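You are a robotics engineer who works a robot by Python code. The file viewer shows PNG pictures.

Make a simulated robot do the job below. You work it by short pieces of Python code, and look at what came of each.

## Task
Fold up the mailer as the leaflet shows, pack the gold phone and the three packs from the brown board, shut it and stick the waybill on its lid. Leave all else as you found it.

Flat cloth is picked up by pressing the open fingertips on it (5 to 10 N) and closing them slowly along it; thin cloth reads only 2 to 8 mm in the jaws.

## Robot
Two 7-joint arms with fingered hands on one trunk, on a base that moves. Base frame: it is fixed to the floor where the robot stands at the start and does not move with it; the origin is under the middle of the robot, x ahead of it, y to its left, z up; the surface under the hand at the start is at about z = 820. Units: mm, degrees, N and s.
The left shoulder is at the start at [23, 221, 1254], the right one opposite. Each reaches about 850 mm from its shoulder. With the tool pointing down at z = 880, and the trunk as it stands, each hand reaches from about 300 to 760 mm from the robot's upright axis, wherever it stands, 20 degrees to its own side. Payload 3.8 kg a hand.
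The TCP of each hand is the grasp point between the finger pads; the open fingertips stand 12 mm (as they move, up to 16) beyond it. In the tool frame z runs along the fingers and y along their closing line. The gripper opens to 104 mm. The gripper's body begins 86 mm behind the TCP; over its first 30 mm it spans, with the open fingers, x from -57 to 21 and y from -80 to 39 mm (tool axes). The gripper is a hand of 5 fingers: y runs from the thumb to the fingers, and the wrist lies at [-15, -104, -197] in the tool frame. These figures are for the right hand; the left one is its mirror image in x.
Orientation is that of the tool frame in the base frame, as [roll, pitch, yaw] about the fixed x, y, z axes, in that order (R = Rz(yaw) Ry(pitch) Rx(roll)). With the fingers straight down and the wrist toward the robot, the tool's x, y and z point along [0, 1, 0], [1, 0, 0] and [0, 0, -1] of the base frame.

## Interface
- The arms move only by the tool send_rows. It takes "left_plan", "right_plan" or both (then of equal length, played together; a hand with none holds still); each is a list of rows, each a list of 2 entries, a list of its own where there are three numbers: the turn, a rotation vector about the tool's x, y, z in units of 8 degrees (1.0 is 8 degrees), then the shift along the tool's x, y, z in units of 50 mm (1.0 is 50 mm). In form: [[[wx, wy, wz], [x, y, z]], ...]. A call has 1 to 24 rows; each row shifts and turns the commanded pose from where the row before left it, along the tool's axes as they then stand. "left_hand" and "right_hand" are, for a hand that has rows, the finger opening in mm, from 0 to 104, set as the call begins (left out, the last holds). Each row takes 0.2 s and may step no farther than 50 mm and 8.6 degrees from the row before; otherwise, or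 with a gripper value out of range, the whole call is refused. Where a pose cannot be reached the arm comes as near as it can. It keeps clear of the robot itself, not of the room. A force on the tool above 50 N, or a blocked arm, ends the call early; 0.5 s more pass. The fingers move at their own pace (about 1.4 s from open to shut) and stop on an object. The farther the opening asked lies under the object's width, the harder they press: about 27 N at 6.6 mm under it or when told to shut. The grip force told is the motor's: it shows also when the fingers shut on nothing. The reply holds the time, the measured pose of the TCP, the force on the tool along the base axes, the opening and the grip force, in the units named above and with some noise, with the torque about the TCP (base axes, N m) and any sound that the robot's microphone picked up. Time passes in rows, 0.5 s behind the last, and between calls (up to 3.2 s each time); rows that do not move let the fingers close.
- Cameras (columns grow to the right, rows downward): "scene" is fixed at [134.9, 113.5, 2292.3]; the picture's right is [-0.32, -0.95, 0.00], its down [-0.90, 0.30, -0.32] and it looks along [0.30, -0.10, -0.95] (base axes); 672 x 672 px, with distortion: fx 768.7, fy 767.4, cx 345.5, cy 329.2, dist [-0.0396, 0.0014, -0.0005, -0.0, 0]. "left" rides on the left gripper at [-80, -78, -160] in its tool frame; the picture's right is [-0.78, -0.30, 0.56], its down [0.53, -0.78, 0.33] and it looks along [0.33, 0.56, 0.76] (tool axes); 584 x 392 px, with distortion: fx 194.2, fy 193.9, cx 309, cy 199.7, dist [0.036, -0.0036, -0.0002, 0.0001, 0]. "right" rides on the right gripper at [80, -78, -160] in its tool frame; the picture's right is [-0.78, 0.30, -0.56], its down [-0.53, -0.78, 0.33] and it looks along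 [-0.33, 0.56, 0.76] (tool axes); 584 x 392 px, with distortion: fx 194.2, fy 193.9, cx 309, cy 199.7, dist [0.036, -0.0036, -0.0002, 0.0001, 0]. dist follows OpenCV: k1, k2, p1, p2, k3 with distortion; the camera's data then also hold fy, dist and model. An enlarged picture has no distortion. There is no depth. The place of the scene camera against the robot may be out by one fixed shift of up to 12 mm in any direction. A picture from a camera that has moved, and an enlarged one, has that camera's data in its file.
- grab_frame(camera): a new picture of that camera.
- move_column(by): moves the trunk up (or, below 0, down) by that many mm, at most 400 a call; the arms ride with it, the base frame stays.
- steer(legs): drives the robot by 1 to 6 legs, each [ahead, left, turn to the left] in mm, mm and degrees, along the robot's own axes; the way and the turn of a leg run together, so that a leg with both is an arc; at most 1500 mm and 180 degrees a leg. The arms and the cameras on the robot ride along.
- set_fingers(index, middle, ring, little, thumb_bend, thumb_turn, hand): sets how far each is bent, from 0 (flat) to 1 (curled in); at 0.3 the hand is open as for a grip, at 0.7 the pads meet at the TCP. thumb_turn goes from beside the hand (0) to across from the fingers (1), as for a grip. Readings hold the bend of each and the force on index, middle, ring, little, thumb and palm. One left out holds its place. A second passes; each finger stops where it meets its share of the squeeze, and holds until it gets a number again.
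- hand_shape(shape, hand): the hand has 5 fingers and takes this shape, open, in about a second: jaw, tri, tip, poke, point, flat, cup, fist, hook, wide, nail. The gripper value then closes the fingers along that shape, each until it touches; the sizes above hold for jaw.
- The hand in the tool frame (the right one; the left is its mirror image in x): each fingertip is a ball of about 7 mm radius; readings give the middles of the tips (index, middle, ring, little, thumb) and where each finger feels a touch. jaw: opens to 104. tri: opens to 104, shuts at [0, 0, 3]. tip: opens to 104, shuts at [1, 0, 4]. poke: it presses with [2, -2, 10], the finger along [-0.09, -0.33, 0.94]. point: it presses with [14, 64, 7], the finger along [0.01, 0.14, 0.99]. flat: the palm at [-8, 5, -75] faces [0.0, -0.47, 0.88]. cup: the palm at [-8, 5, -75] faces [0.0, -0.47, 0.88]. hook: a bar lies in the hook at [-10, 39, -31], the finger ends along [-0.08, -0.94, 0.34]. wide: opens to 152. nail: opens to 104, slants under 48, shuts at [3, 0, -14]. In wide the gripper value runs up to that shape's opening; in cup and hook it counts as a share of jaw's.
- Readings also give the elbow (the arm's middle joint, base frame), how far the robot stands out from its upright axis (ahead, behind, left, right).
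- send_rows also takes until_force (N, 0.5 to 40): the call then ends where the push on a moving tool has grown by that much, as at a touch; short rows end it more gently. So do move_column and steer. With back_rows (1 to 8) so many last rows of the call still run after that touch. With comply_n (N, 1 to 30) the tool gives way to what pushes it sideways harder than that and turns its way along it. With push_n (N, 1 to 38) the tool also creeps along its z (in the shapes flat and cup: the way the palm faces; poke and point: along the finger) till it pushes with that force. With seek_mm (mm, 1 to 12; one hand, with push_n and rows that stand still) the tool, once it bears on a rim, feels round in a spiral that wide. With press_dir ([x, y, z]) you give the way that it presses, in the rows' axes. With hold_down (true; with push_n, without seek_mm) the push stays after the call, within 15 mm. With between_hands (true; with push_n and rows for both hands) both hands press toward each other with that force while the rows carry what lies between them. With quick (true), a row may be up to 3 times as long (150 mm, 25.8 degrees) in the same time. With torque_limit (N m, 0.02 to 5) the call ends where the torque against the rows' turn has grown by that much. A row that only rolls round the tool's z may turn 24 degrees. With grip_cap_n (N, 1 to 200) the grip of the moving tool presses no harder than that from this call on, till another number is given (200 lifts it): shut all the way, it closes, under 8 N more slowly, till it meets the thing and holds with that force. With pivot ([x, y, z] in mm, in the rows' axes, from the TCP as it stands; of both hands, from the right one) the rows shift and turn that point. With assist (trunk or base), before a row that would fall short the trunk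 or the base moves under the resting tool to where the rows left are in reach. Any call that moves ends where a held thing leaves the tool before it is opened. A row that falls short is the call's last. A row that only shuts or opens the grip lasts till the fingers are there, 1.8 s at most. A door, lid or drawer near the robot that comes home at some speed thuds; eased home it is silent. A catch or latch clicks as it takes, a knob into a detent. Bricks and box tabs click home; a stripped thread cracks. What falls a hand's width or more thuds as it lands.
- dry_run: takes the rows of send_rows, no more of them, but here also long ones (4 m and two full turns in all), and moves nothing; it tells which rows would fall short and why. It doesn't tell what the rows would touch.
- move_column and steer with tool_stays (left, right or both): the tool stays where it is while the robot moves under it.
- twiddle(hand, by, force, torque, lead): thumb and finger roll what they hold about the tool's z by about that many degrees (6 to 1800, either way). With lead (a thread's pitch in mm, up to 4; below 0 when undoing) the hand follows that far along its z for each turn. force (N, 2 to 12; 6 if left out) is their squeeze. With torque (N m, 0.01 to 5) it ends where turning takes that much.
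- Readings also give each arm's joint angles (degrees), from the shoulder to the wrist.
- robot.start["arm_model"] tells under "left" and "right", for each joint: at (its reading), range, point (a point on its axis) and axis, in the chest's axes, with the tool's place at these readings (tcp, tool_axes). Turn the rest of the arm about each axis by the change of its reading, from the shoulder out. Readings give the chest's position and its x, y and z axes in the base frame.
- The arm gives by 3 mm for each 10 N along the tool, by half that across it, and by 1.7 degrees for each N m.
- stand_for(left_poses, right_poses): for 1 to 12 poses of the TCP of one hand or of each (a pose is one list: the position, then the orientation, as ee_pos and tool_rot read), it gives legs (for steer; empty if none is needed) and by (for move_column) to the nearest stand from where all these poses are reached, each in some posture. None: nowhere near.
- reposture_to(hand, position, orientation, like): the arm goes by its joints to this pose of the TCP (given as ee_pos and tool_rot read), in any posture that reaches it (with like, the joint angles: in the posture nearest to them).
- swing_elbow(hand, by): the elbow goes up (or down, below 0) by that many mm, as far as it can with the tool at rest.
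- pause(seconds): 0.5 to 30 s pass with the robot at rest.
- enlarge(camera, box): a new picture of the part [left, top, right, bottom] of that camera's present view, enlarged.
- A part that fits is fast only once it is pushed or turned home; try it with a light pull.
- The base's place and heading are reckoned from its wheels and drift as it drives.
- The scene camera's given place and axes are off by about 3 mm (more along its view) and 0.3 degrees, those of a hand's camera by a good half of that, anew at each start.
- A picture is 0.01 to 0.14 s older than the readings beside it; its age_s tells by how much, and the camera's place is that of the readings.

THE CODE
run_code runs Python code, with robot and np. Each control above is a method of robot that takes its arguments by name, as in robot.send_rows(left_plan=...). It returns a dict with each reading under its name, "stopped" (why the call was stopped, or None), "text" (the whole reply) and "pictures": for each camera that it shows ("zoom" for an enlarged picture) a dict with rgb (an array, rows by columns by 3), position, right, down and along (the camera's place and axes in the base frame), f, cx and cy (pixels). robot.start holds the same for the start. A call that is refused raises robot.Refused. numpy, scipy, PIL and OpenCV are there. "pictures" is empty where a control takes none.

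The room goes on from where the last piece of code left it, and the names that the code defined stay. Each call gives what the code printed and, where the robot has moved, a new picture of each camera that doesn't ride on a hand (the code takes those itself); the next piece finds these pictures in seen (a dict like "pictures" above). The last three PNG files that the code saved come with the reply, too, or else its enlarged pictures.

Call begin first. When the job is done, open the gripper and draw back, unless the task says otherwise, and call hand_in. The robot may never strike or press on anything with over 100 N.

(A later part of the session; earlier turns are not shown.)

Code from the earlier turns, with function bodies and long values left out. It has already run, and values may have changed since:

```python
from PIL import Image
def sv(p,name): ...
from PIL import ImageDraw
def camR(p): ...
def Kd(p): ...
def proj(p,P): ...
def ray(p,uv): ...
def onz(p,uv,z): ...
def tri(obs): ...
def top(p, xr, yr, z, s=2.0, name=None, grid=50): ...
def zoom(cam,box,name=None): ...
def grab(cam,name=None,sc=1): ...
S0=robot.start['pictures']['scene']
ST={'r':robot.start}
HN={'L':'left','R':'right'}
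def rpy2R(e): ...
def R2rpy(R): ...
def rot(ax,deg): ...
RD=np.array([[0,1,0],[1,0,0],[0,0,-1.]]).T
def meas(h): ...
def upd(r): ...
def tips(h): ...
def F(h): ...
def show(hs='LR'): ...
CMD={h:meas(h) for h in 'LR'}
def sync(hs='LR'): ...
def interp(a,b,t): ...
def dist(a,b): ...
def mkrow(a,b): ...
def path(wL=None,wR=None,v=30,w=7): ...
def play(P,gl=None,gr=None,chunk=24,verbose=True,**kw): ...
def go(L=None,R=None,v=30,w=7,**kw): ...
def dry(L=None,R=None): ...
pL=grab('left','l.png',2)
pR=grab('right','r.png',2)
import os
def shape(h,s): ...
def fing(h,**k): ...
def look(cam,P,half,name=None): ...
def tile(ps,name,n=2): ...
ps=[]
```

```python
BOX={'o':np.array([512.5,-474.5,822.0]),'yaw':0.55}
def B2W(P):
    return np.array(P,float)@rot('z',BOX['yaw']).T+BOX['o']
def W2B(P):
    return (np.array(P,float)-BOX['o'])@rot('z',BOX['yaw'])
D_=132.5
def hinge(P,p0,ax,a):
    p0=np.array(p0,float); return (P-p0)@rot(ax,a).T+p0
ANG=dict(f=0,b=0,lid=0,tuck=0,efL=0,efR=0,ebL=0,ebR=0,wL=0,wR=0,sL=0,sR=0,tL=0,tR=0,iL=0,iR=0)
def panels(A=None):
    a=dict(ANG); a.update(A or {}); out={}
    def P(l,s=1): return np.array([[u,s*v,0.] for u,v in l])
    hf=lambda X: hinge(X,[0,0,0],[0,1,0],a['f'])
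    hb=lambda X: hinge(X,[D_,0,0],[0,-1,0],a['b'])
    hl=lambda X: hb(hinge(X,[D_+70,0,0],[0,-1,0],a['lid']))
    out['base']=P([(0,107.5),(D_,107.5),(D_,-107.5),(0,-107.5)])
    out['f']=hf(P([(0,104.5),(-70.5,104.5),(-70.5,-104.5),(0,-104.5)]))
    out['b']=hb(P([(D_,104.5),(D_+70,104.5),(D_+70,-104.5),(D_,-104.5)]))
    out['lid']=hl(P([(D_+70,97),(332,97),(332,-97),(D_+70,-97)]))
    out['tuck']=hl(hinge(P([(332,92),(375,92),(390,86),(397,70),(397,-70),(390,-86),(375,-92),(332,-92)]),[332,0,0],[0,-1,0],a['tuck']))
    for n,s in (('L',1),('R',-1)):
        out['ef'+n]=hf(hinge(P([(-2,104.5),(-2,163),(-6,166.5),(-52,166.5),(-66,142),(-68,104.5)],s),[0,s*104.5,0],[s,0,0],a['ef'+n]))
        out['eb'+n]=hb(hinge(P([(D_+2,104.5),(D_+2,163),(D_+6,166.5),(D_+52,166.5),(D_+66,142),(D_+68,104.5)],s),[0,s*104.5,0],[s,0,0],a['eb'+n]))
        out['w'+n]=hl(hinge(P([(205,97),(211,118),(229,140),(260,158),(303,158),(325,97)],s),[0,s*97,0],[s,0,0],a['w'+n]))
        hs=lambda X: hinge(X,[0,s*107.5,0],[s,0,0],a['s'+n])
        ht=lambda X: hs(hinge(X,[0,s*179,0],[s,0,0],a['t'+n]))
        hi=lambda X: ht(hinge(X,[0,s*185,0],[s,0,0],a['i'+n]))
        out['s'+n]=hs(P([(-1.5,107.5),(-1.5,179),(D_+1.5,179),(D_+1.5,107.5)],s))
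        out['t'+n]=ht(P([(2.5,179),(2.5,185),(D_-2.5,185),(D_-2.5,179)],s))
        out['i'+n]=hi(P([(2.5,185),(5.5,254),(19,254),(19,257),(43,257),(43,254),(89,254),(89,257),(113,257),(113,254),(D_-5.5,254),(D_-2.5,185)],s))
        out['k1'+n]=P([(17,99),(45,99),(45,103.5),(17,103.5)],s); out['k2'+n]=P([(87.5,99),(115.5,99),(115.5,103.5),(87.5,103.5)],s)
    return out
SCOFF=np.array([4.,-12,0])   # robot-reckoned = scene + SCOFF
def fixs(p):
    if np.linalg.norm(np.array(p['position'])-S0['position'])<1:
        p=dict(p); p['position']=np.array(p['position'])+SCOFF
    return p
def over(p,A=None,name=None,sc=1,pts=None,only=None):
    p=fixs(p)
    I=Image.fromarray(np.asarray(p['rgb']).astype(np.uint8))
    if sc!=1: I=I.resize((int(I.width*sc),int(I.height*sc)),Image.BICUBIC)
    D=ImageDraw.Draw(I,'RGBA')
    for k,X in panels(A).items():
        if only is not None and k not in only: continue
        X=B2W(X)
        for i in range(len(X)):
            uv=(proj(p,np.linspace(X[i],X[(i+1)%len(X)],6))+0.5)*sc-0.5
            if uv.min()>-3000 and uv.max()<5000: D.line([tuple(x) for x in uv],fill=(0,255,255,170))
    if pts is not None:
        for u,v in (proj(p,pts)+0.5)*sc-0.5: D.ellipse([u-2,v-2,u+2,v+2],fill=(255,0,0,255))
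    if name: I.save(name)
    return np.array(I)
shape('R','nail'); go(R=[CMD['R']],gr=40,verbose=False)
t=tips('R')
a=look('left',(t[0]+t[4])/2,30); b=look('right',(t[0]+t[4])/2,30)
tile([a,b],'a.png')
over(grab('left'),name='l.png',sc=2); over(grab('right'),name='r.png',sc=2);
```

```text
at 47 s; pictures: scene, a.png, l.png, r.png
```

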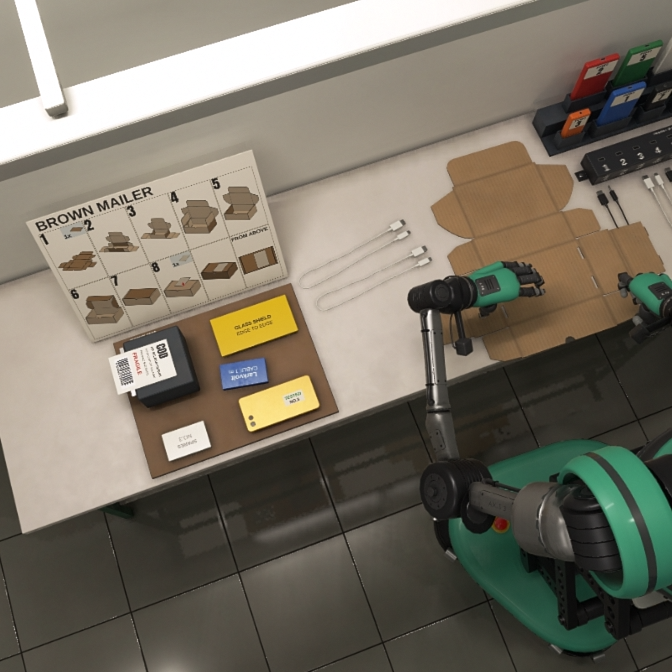

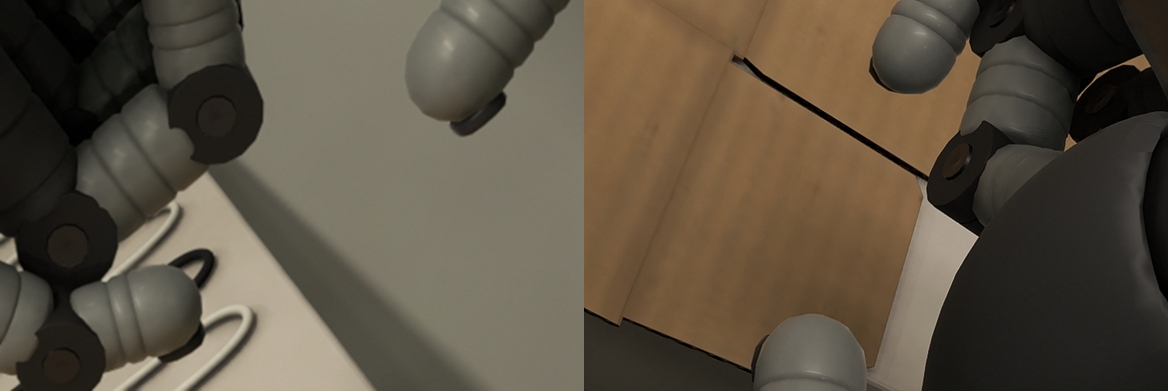

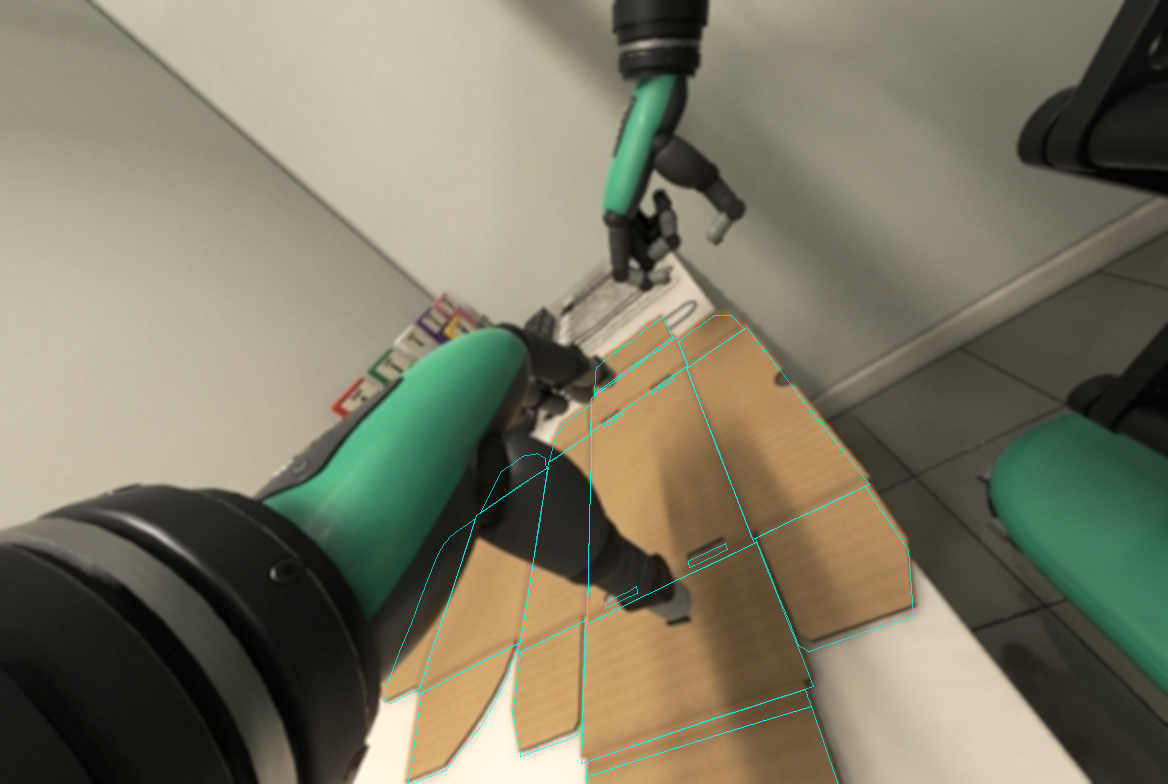

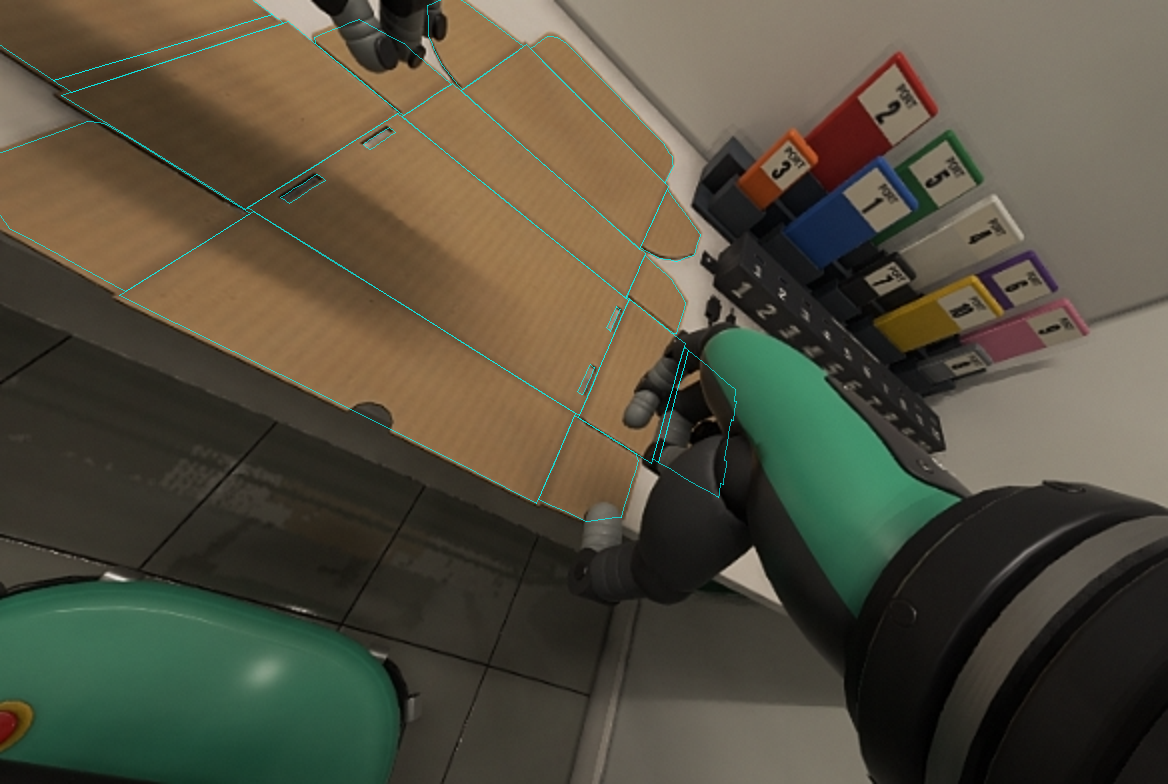

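```python
RLs=rot('z',-90)@RD   # left hand, wrist to the left
RRs=rot('z',90)@RD    # right hand, wrist to the right
shape('R','point')
go(R=([400,-660,920],RD),verbose=False)
p=B2W([65,20,0]); p[2]=850
go(L=(p,RLs),verbose=False)
p[2]=822
r=go(L=(p,RLs),v=2,until_force=3)
show('L'); print(tips('L'))
r=upd(robot.pause(seconds=0.6)); show('L'); print(tips('L')); print(r['text'])
```

```text
>> left joints allow a turn about the tool's z of: [40.0, -120.0] | stopped in row 10 (left hand): the force on the tool changed by as much as was asked; the commanded pose now lies on the row's line, as far along as the tool got
L p [ 580.  -456.6  834.5] rpy [-179.7   -0.1    0. ] F [-0.2 -0.8  0.3] gap 103.8 ff [0.1, 1.1, 0.0, 0.0, 0.0, 0.1] q [42, 12, -40, 67, 64, -75, -64]
[[ 573.5 -515.3  831. ]
 [ 591.3 -516.2  830. ]
 [ 608.  -516.8  834.1]
 [ 622.8 -512.9  853. ]
 [ 579.3 -397.   832.7]]
L p [ 580.1 -456.6  834.4] rpy [-179.8   -0.1    0. ] F [0.3 0.5 0.7] gap 103.8 ff [0.1, 0.8, 0.1, 0.1, 0.0, 0.0] q [41, 12, -40, 67, 64, -75, -64]
[[ 573.6 -515.3  831. ]
 [ 591.4 -516.2  830. ]
 [ 608.1 -516.8  834.1]
 [ 622.9 -512.9  853. ]
 [ 579.4 -397.   832.5]]
time_s: 54.4
left_ee_pos: [580.1, -456.6, 834.4]
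left_tool_rot: [-179.8, -0.1, 0.0]
left_ft_force: [0.3, 0.5, 0.7]
left_mean force: [-0.49, -0.13, 0.93]
left_moment: [-0.03, -0.02, -0.03]
left_finger_gap: 103.8
left_gripper_force: 0.0
left_shape: jaw
left_bend: [0.3, 0.3, 0.3, 0.3, 0.3, 0.97]
left_finger forces: [0.1, 0.8, 0.1, 0.1, 0.0, 0.0]
left_fingertips: [[-6.5, 58.7, 3.2], [11.3, 59.6, 4.2], [28.0, 60.2, 0.1], [42.8, 56.2, -18.7], [-0.7, -59.6, 2.1]]
left_touch: [-, [8.1, 61.8, 12.7], -, -, -]
left_joint angles: [41.4, 11.9, -39.7, 66.6, 64.3, -74.9, -64.3]
left_elbow: [299.2, -204.6, 1041.8]
right_ee_pos: [409.8, -645.5, 913.8]
right_tool_rot: [-179.9, -0.1, 90.1]
right_ft_force: [-0.3, 0.5, -0.1]
right_mean force: [-0.01, -0.24, 0.3]
right_moment: [-0.04, 0.02, 0.02]
right_finger_gap: 95.9
right_gripper_force: 0.1
right_shape: point
right_bend: [0.29, 1.0, 1.0, 1.0, 0.99, 0.87]
right_finger forces: [0.1, 0.1, 0.1, 0.0, 0.0, 0.1]
right_fingertips: [[13.7, 62.7, -0.9], [-8.4, -7.1, -58.3], [-24.5, -9.1, -63.1], [-37.0, -9.5, -65.6], [17.6, 30.6, -27.0]]
right_joint angles: [91.6, 70.1, -124.0, 143.7, 20.9, -67.9, 93.5]
right_elbow: [221.2, -954.8, 1232.9]
trunk travel left (down, up): [-327.0, 130.0]
robot x, y, heading: [79.0, -469.1, -0.0]
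stands out: [565.0, 373.0, 353.0, 555.0]
chest position: [61.1, -467.1, 1256.1]
chest axes: [[0.9989, 0.0, -0.0458], [0.0, 1.0, 0.0], [0.0458, 0.0, 0.9989]]
stops so far: 1
at 54 s; pictures: scene
```

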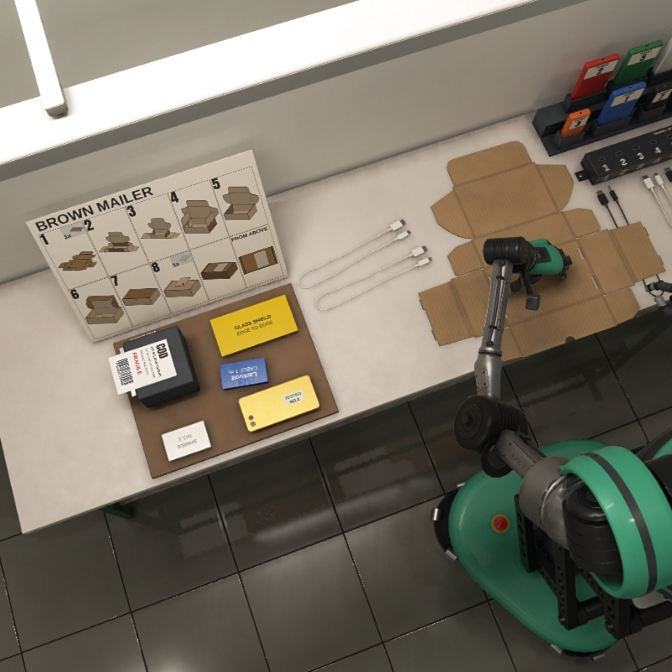

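```python
def play(P,gl=None,gr=None,chunk=24,verbose=True,**kw):
    n=len(next(iter(P.values()))); r=None
    for s in range(0,n,chunk):
        args=dict(kw)
        for h in P:
            seq=[CMD[h]]+P[h][s:s+chunk]
            args[HN[h]+'_plan']=[mkrow(seq[i],seq[i+1]) for i in range(len(seq)-1)]
        if gl is not None and 'L' in P: args['left_hand']=gl
        if gr is not None and 'R' in P: args['right_hand']=gr
        r=upd(robot.send_rows(**args))
        for h in P: CMD[h]=P[h][min(s+chunk,n)-1]
        extra=[l for l in r['text'].split('\n') if not l.startswith(('left_','right_','time_s','trunk tr','robot x','stands','chest','stops so')) and 'joints allow' not in l]
        if extra: print('  >>',' | '.join(extra))
        bad=any(dist(CMD[h],meas(h))[0]>12 for h in P)
        if r['stopped'] or 'commanded pose' in r['text'] or 'short' in r['text'] or bad:
            if bad: print('  !! off',{h:np.round(dist(CMD[h],meas(h)),1) for h in P})
            sync(''.join(P.keys())); r['halt']=True; return r
        if 'push_n' in kw or 'comply_n' in kw: sync(''.join(P.keys()))
    r['halt']=False
    return r
def still(h,n=3,**kw):
    return play({x:[CMD[x]]*n for x in h},**kw)
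def rel(h,d,R=None,**kw):
    p,R0=CMD[h]; return go(**{h:(p+np.array(d,float),R0 if R is None else R@R0)},**kw)
def touch(h):
    return ST['r'].get(HN[h]+'_touch')
sync('R')
rel('R',[40,0,0]); show('R')
r=still('L',5,push_n=5); show('L'); print(tips('L'))
r=rel('L',[-20,0,0],v=2.5,push_n=5); show('L'); print(tips('L'))
over(zoom('scene',[405,120,672,387]),name='s.png',sc=1.5);
```

```text
R p [ 449.6 -645.2  915.4] rpy [-179.9   -0.1   90.1] F [-0.7  0.3 -0.6] gap 95.9 ff [0.0, 0.0, 0.1, 0.1, 0.1, 0.0] q [92, 66, -120, 137, 27, -65, 91]
L p [ 579.9 -456.9  832.7] rpy [179.6  -0.3   0.1] F [-0.6  1.5  5.1] gap 103.8 ff [0.0, 4.6, 0.0, 0.0, 0.0, 0.1] q [41, 12, -39, 66, 65, -74, -65]
[[ 573.5 -515.6  829.9]
 [ 591.3 -516.5  829. ]
 [ 608.  -517.1  833.2]
 [ 622.7 -512.9  852. ]
 [ 579.1 -397.3  830.2]]
L p [ 560.3 -457.6  833.8] rpy [179.4  -0.5   0.2] F [ 2.4 -0.4  4.9] gap 103.8 ff [0.0, 6.7, 0.0, 0.0, 0.0, 0.0] q [38, 14, -40, 73, 64, -74, -62]
[[ 554.  -516.4  831.2]
 [ 571.6 -517.8  830.3]
 [ 588.5 -517.7  834.6]
 [ 603.1 -513.5  853.5]
 [ 559.4 -398.   831.1]]
at 59 s; pictures: scene, s.png
```

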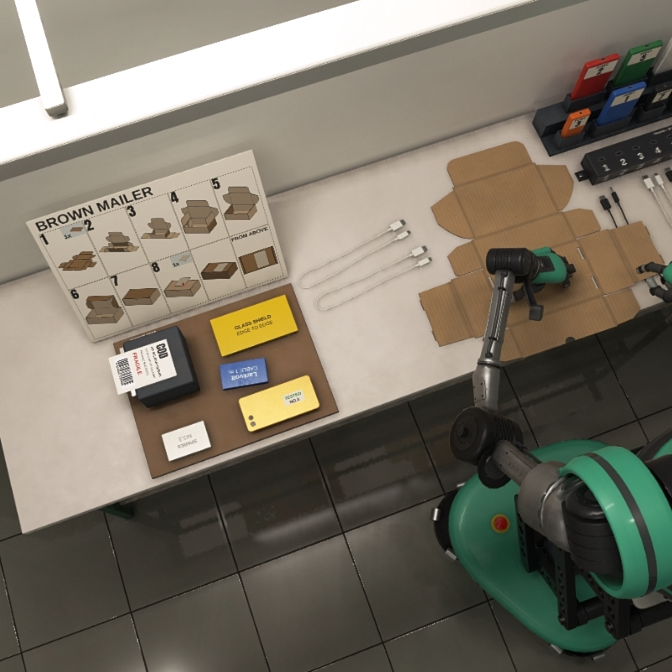

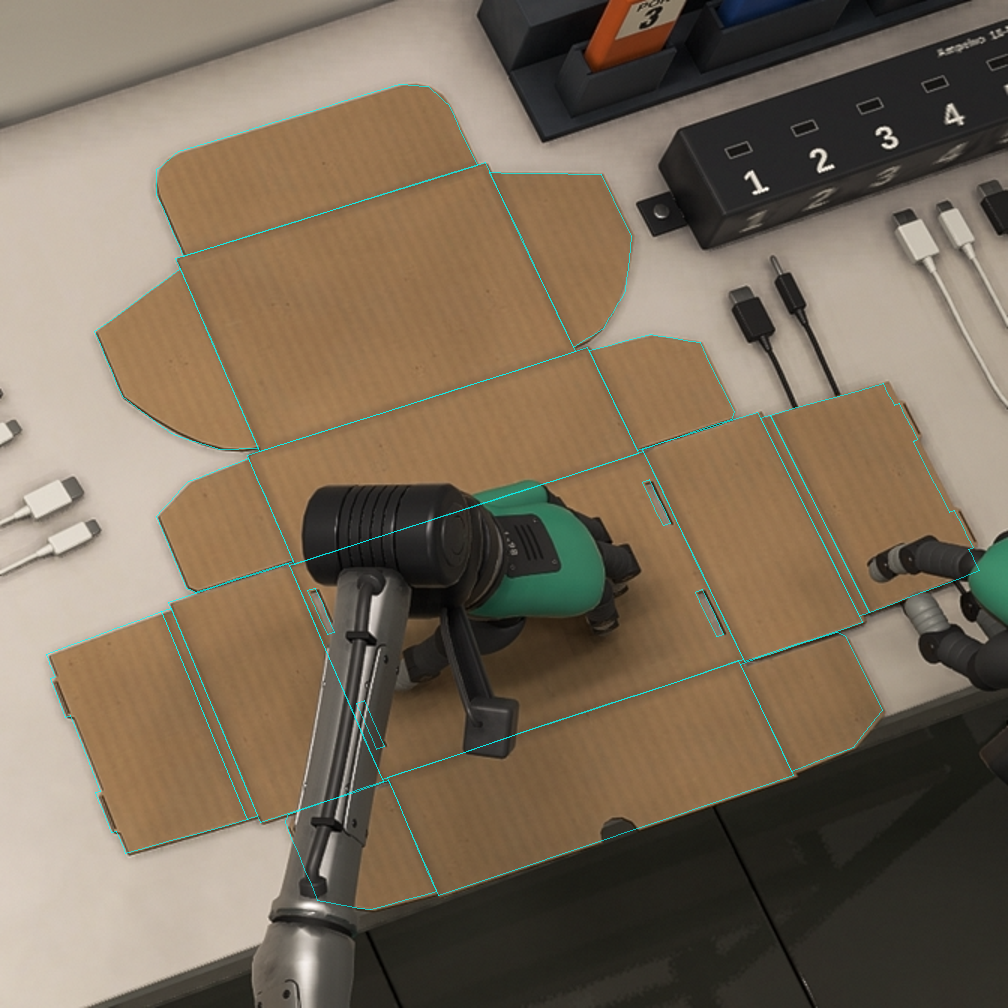

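```python
def Rf(yaw,pitch,roll=0): return rot('z',yaw)@rot('y',-pitch)@RD@rot('z',roll)
def tl(h,i=0): return np.array(ST['r'][HN[h]+'_fingertips'][i],float)
def at(h,P,R,i=0,loc=None):
    l=tl(h,i) if loc is None else np.array(loc,float)
    return (np.array(P,float)-R@l,R)
rel('L',[0,0,6]); 
p=B2W([68,20,0]); p[2]=838
go(L=(p,rot('x',-1)@RLs))
r=still('L',8,push_n=12,hold_down=True); show('L'); print(tips('L'))
Rr=Rf(35,52)
w=[at('R',[400,-560,900],Rr),at('R',[400,-555,803],Rr),at('R',[444,-555,803],Rr)]
print(dry(R=w))
```

```text
L p [ 579.  -453.3  832.6] rpy [178.2   0.   -0.2] F [-1.9  4.2 12.2] gap 97.5 ff [0.0, 11.6, 0.1, 0.1, 0.9, 0.1] q [41, 12, -39, 66, 66, -75, -67]
[[ 572.3 -512.   831.2]
 [ 589.6 -512.3  829. ]
 [ 606.8 -513.6  834.4]
 [ 621.6 -509.   853.1]
 [ 579.6 -393.7  829.5]]
every row is in reach
right fingertips at the last pose, as now bent (base frame): [[444.0, -553.0, 805.0], [385.0, -623.0, 785.0], [390.0, -639.0, 786.0], [394.0, -650.0, 787.0], [409.0, -573.0, 796.0]]
at 63 s; pictures: scene
```

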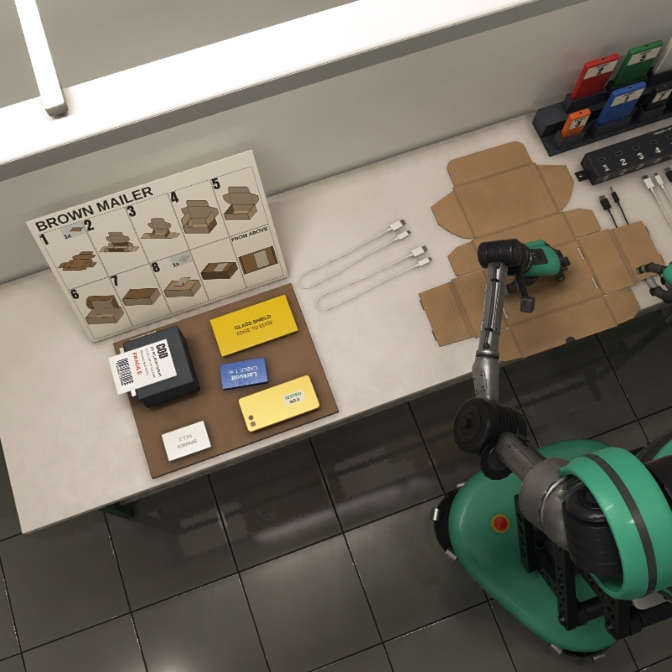

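```python
go(R=w[:2],v=25); show('R'); print(tips('R')[0])
r=go(R=at('R',[452,-555,803],Rr),v=3,until_force=2.5); show(); print(tips('R')[0],touch('R'))
over(grab('right'),name='r.png',sc=2);
```

```text
R p [ 374.8 -586.7  756.8] rpy [128.    0.1 124.9] F [0.3 0.1 0.1] gap 95.9 ff [0.0, 0.1, 0.1, 0.0, 0.0, 0.0] q [40, 50, -122, 93, -96, -73, 147]
[ 398.  -553.7  806.7]
  >> stopped in row 17 (right hand): the force on the tool changed by as much as was asked; the commanded pose now lies on the row's line, as far along as the tool got
L p [ 578.9 -455.8  832.8] rpy [178.7  -0.1  -0.1] F [ 0.4 -0.1 11.1] gap 93.9 ff [0.0, 8.8, 0.0, 0.0, 2.5, 0.1] q [41, 12, -39, 66, 66, -74, -66]
R p [ 422.3 -586.7  755.3] rpy [127.9   0.1 124.9] F [-0.5 -0.2  0.4] gap 0.1 ff [0.6, 0.0, 0.0, 0.1, 0.0, 0.0] q [43, 48, -121, 88, -94, -69, 152]
[ 446.2 -553.   804.8] [[10.8, 68.9, 4.7], None, None, None, None]
at 70 s; pictures: scene, r.png
```

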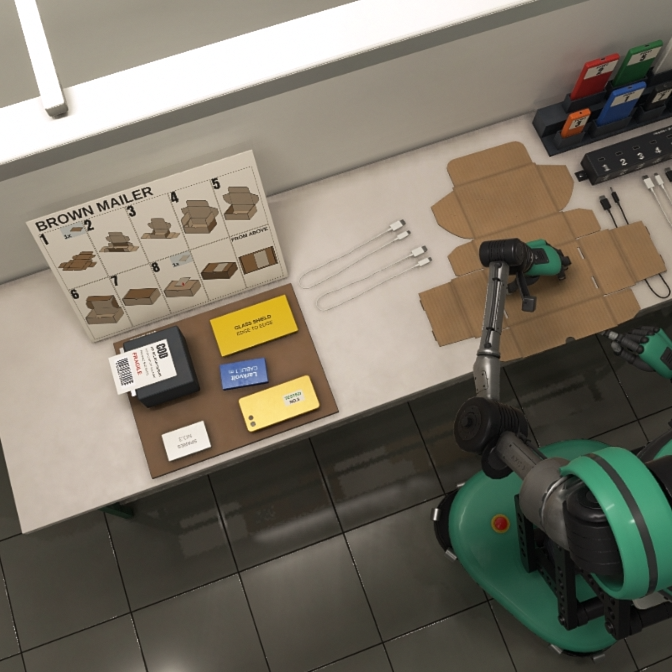

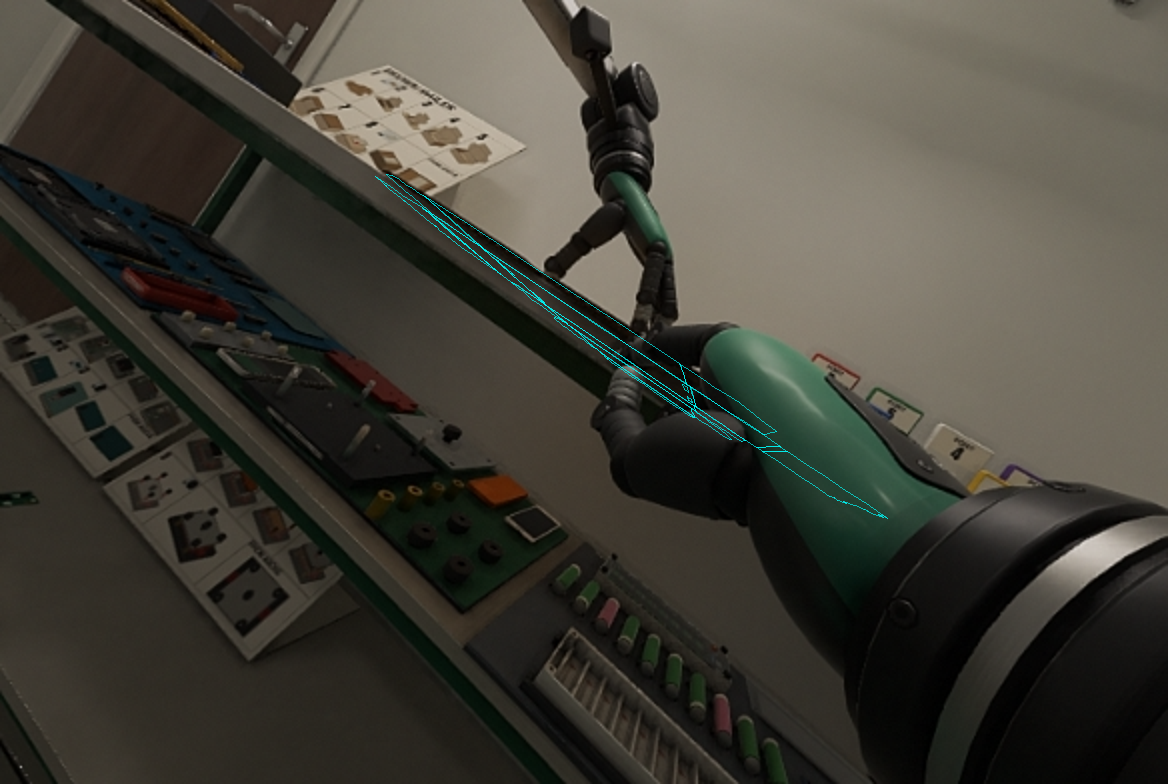

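```python
def arcF(th,r=58,v=-80,off=8.5):
    t=np.radians(th); return B2W([-r*np.cos(t)-off*np.sin(t),v,r*np.sin(t)-off*np.cos(t)])
def mf(h): return np.array(ST['r'].get(HN[h]+'_mean force',[np.nan]*3))
go(R=[at('R',[445,-554,806],Rr),at('R',[445,-554,830],Rr)],v=5); still('R',4); print(mf('R'),ST['r']['right_finger forces'],tips('R')[0],touch('R'))
go(R=[at('R',arcF(t,r),Rr) for t,r in ((22,64),(30,60),(45,56))],v=6); still('R',4); print(mf('R'),ST['r']['right_finger forces'],tips('R')[0],touch('R'))
show('L')
over(grab('right'),dict(f=45),name='r.png',sc=2);
over(zoom('scene',[405,120,672,387]),dict(f=45),name='s.png',sc=1.5);
```

```text
[-0.9 -0.7 -3.1] [3.3, 0.0, 0.0, 0.0, 0.0, 0.0] [ 444.  -553.7  829. ] [[11.9, 67.4, -8.0], None, None, None, None]
[-4.   0.1 -1.8] [3.4, 0.1, 0.0, 0.0, 0.0, 0.0] [ 468.2 -556.4  854. ] [[10.4, 70.4, -3.1], None, None, None, None]
L p [ 579.1 -455.1  832. ] rpy [178.8  -0.2   0.2] F [ 3.2 -1.2 11.4] gap 93.4 ff [0.1, 8.6, 0.1, 0.1, 3.0, 0.0] q [41, 12, -39, 66, 65, -74, -66]
at 79 s; pictures: scene, r.png, s.png
```

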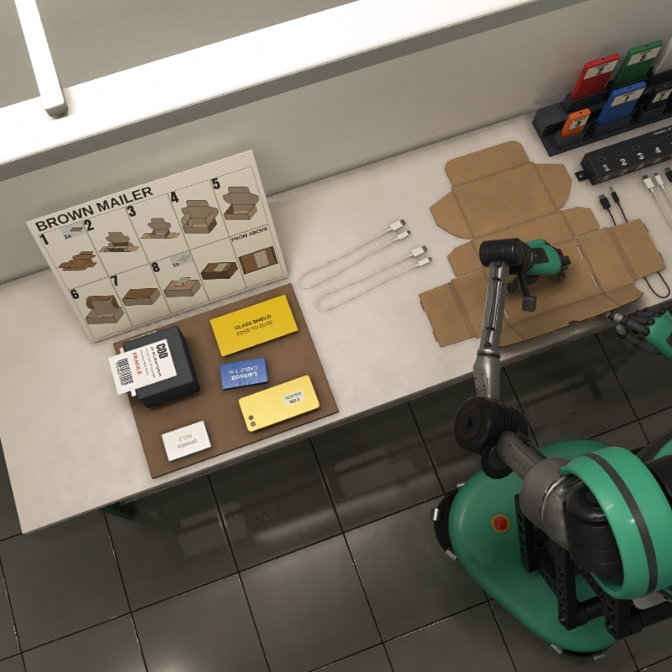

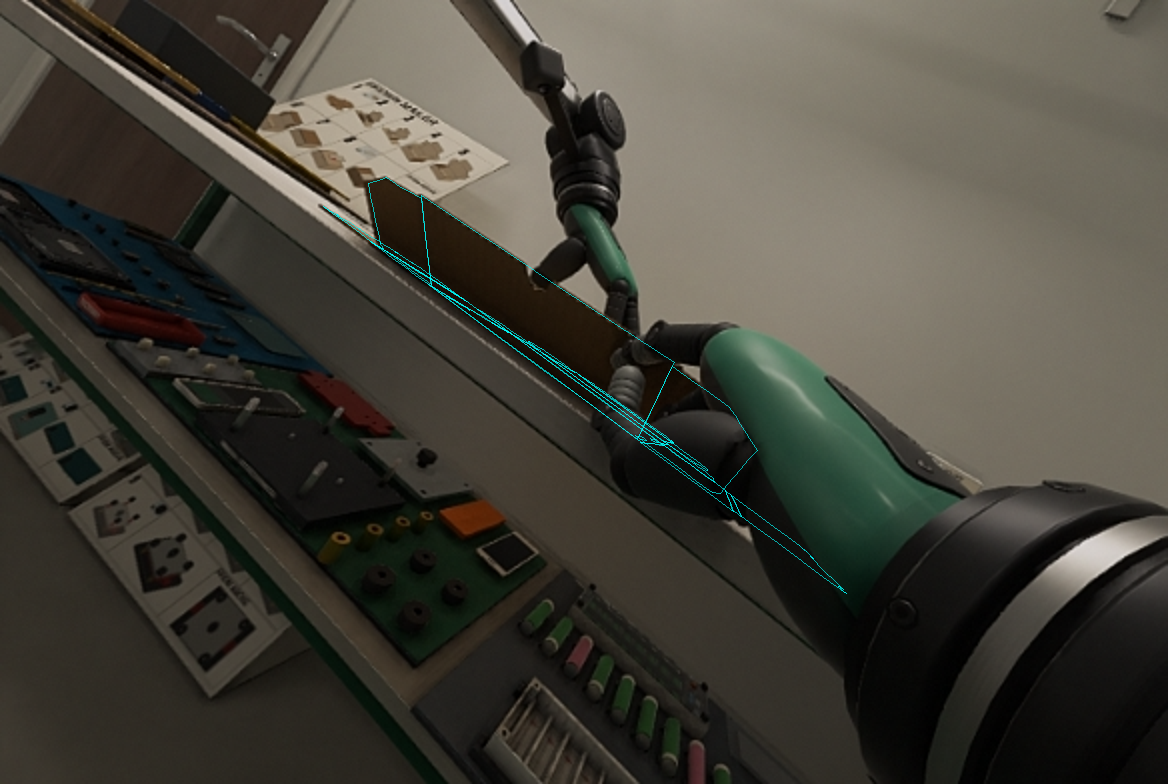

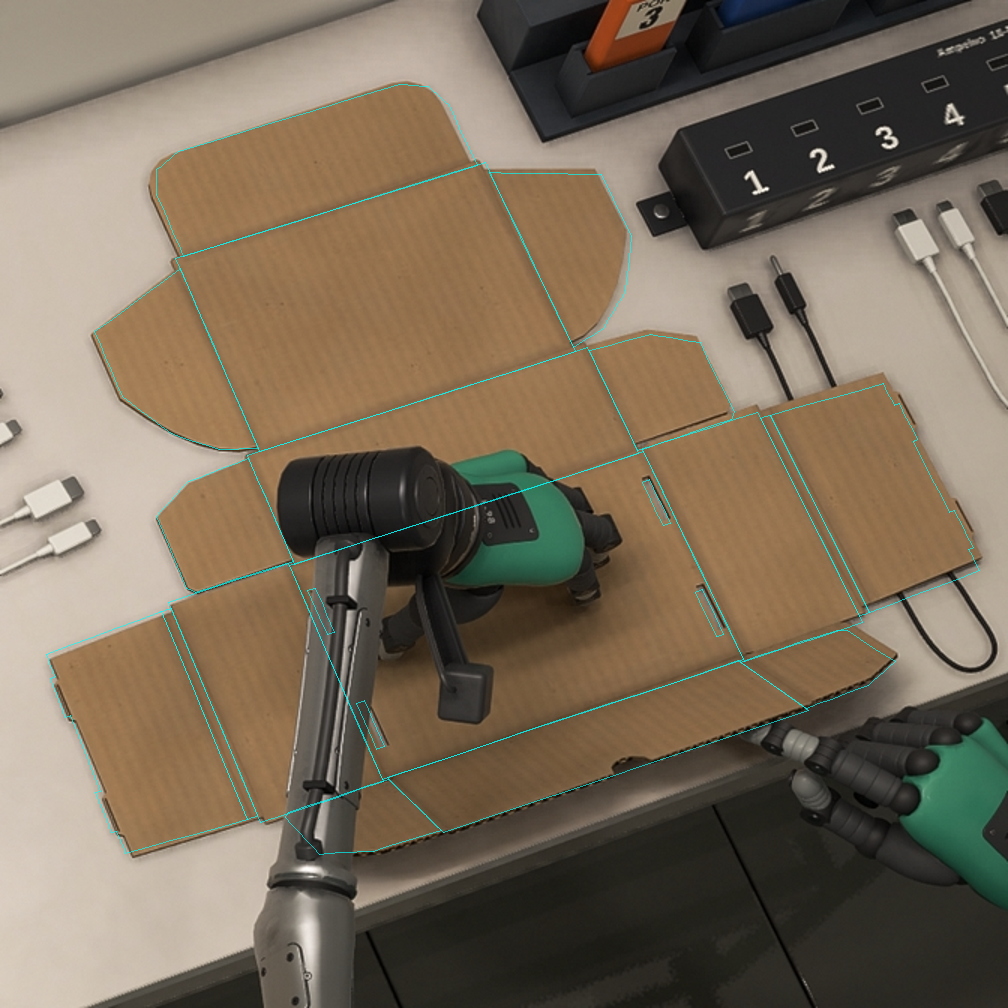

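```python
go(R=[at('R',[450,-554,842],Rr),at('R',[428,-554,832],Rr)],v=6)
r=still('L',8,push_n=22,hold_down=True); show('L'); print(tips('L'))
pr=grab('right'); ps=zoom('scene',[405,120,672,387])
over(pr,dict(f=20),name='r.png',sc=2);
over(ps,dict(f=20),name='s.png',sc=1.5);
```

```text
L p [ 578.7 -455.   832. ] rpy [178.7  -0.4   0. ] F [-0.8  2.1 21.6] gap 93.9 ff [0.0, 14.0, 0.0, 0.0, 7.4, 0.0] q [41, 12, -39, 65, 66, -74, -66]
[[ 572.2 -513.8  830.1]
 [ 590.1 -514.2  829.9]
 [ 606.7 -515.2  833.5]
 [ 621.4 -510.8  852.3]
 [ 577.1 -398.5  829. ]]
at 85 s; pictures: scene, r.png, s.png
```

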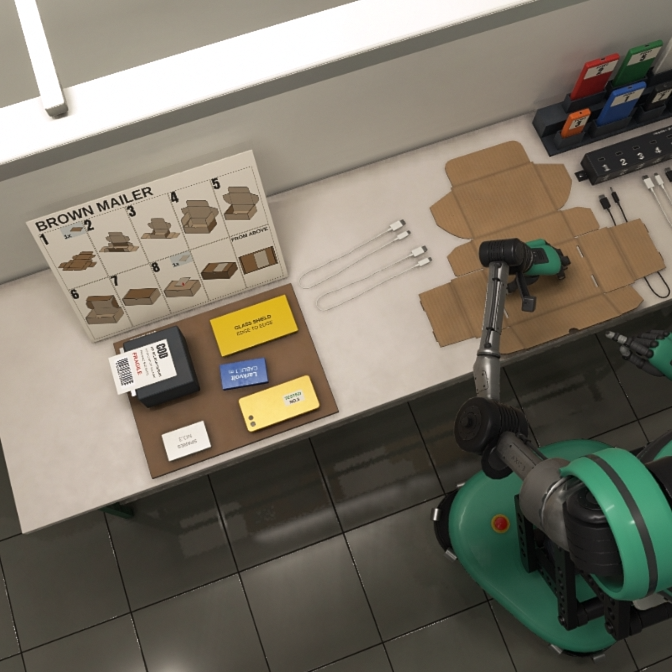

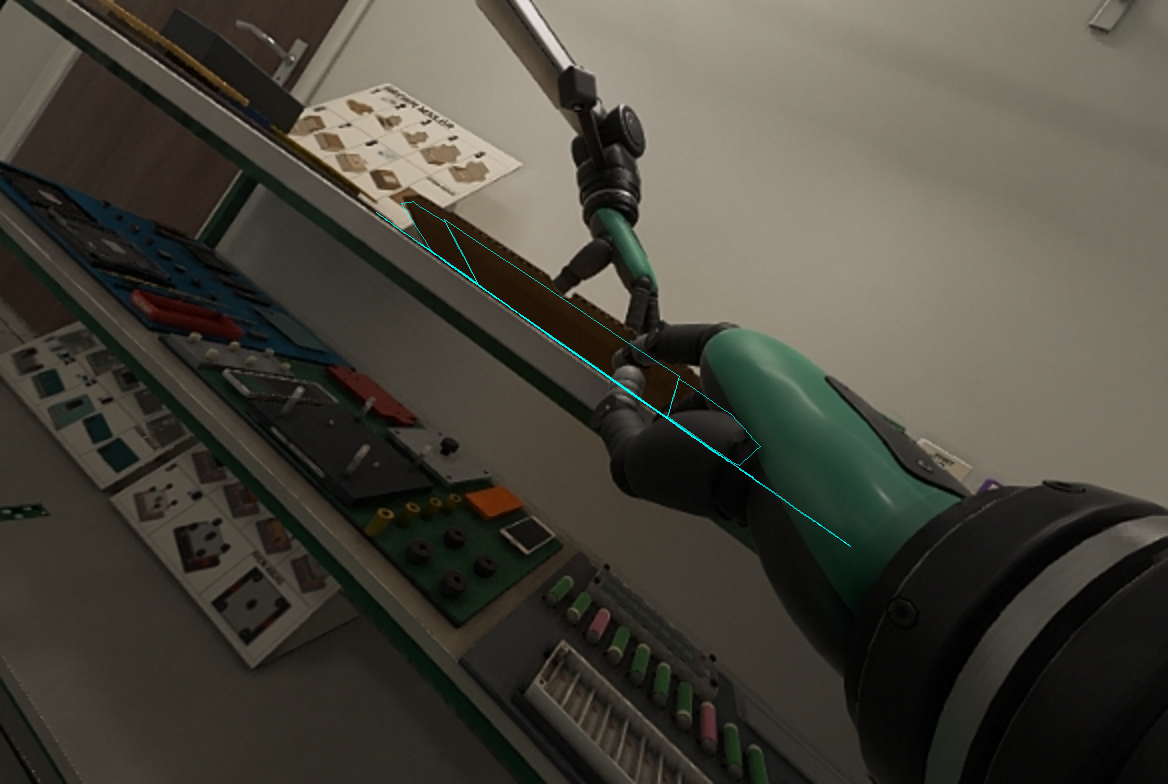

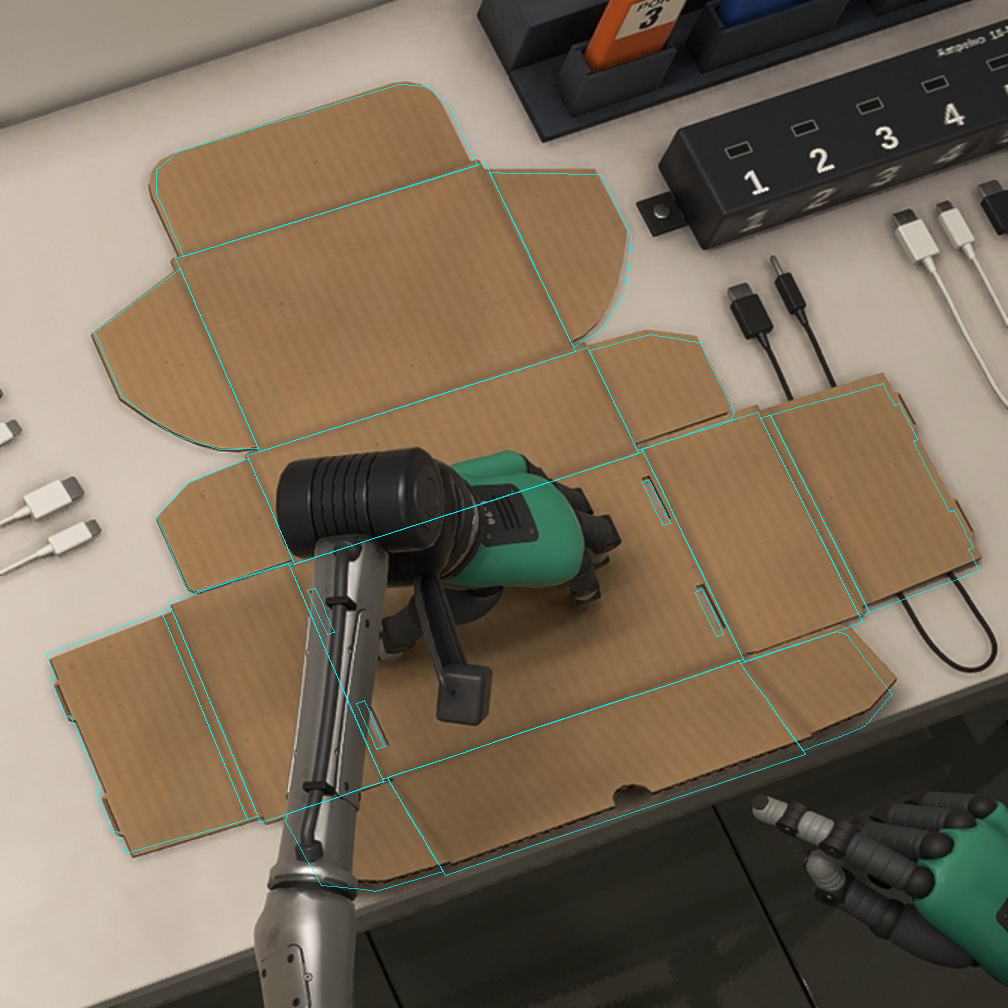

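```python
BOX['yaw']=1.35; BOX['o']=np.array([513.5,-474.5,822.])
Rr=Rf(25,50)
w=[at('R',[430,-497,836],Rr)]+[at('R',arcF(t,r,v=-25),Rr) for t,r in ((22,62),(30,58),(45,56),(60,56),(75,56),(90,56),(100,56),(110,56))]
print(dry(R=w))
go(R=w[:1],v=12); go(R=w[1:],v=6); still('R',4); print(mf('R'),ST['r']['right_finger forces'],W2B(tips('R')[0]),touch('R')); show()
pr=grab('right'); ps=zoom('scene',[405,120,672,387])
over(pr,dict(f=110),name='r.png',sc=2);
over(ps,dict(f=110),name='s.png',sc=1.5);
```

```text
every row is in reach
right fingertips at the last pose, as now bent (base frame): [[525.0, -500.0, 877.0], [454.0, -558.0, 861.0], [456.0, -575.0, 863.0], [458.0, -587.0, 864.0], [486.0, -513.0, 870.0]]
[-2.1 -0.   1.7] [2.8, 0.1, 0.0, 0.0, 0.0, 0.1] [ 10.4 -25.8  58.8] [[9.8, 71.7, 3.2], None, None, None, None]
L p [ 579.  -455.1  832. ] rpy [178.5  -0.6   0.2] F [ 1.2  2.7 22.5] gap 93.1 ff [0.0, 14.2, 0.0, 0.0, 8.3, 0.0] q [41, 12, -39, 65, 66, -74, -66]
R p [ 493.8 -529.9  830.6] rpy [129.7   0.2 115.2] F [-1.4  0.7  2.1] gap 0.3 ff [2.8, 0.1, 0.0, 0.0, 0.0, 0.1] q [47, 46, -110, 103, -72, -62, 131]
at 96 s; pictures: scene, r.png, s.png
```

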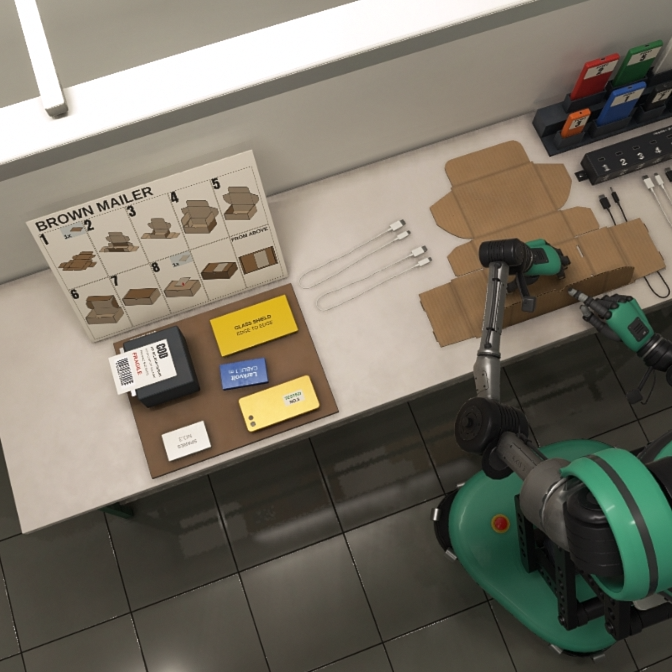

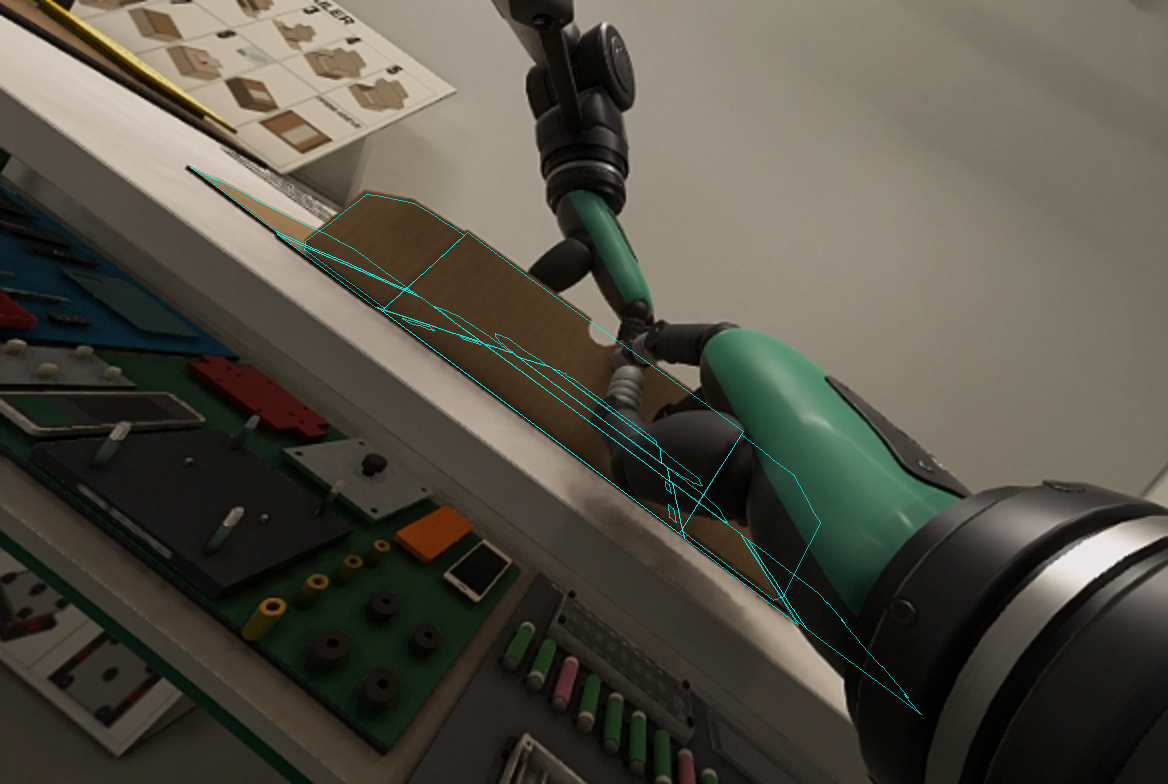

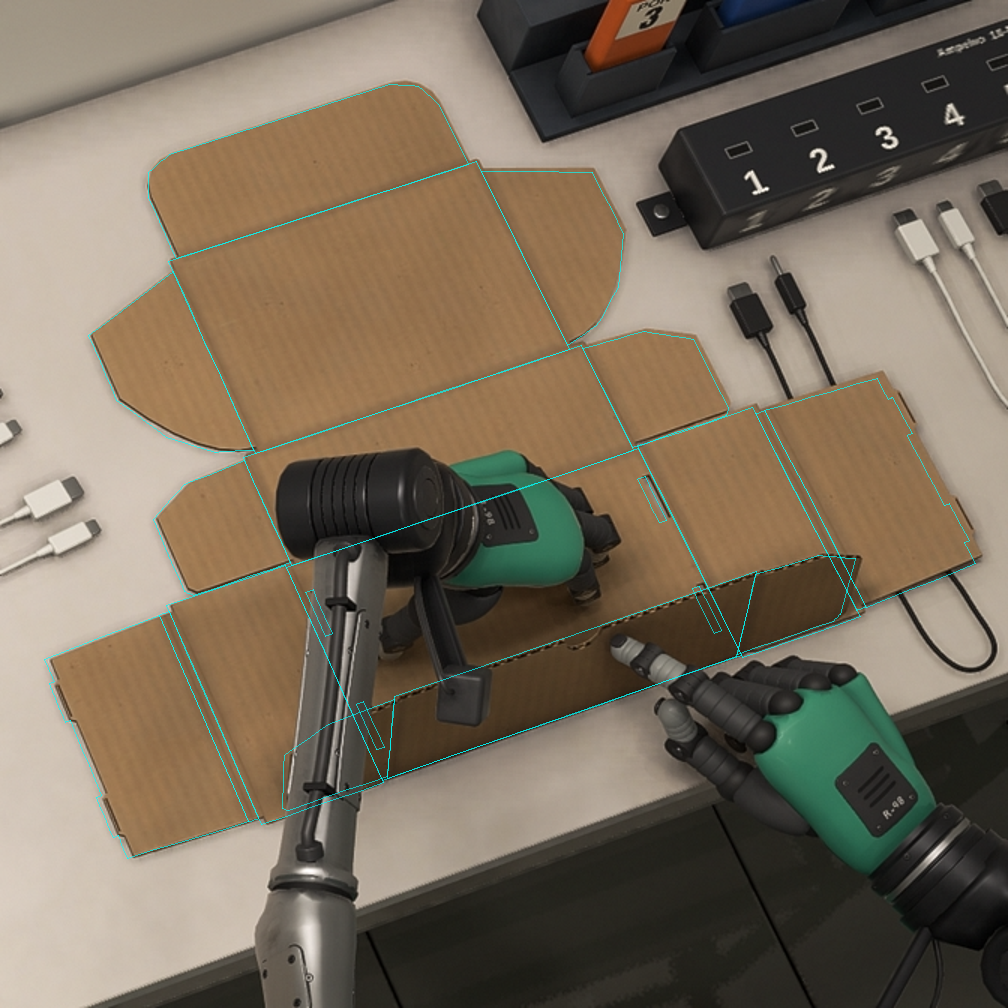

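```python
go(R=[at('R',arcF(90,56,v=-25),Rr),at('R',arcF(70,60,v=-25),Rr)],v=6)
go(R=at('R',[470,-600,930],Rr),v=20)
pr=grab('right'); pl=grab('left'); ps=zoom('scene',[405,120,672,387])
over(pl,dict(f=90),name='l.png',sc=2);
over(ps,dict(f=90),name='s.png',sc=1.5);
```

```text
at 102 s; pictures: scene, l.png, s.png
```

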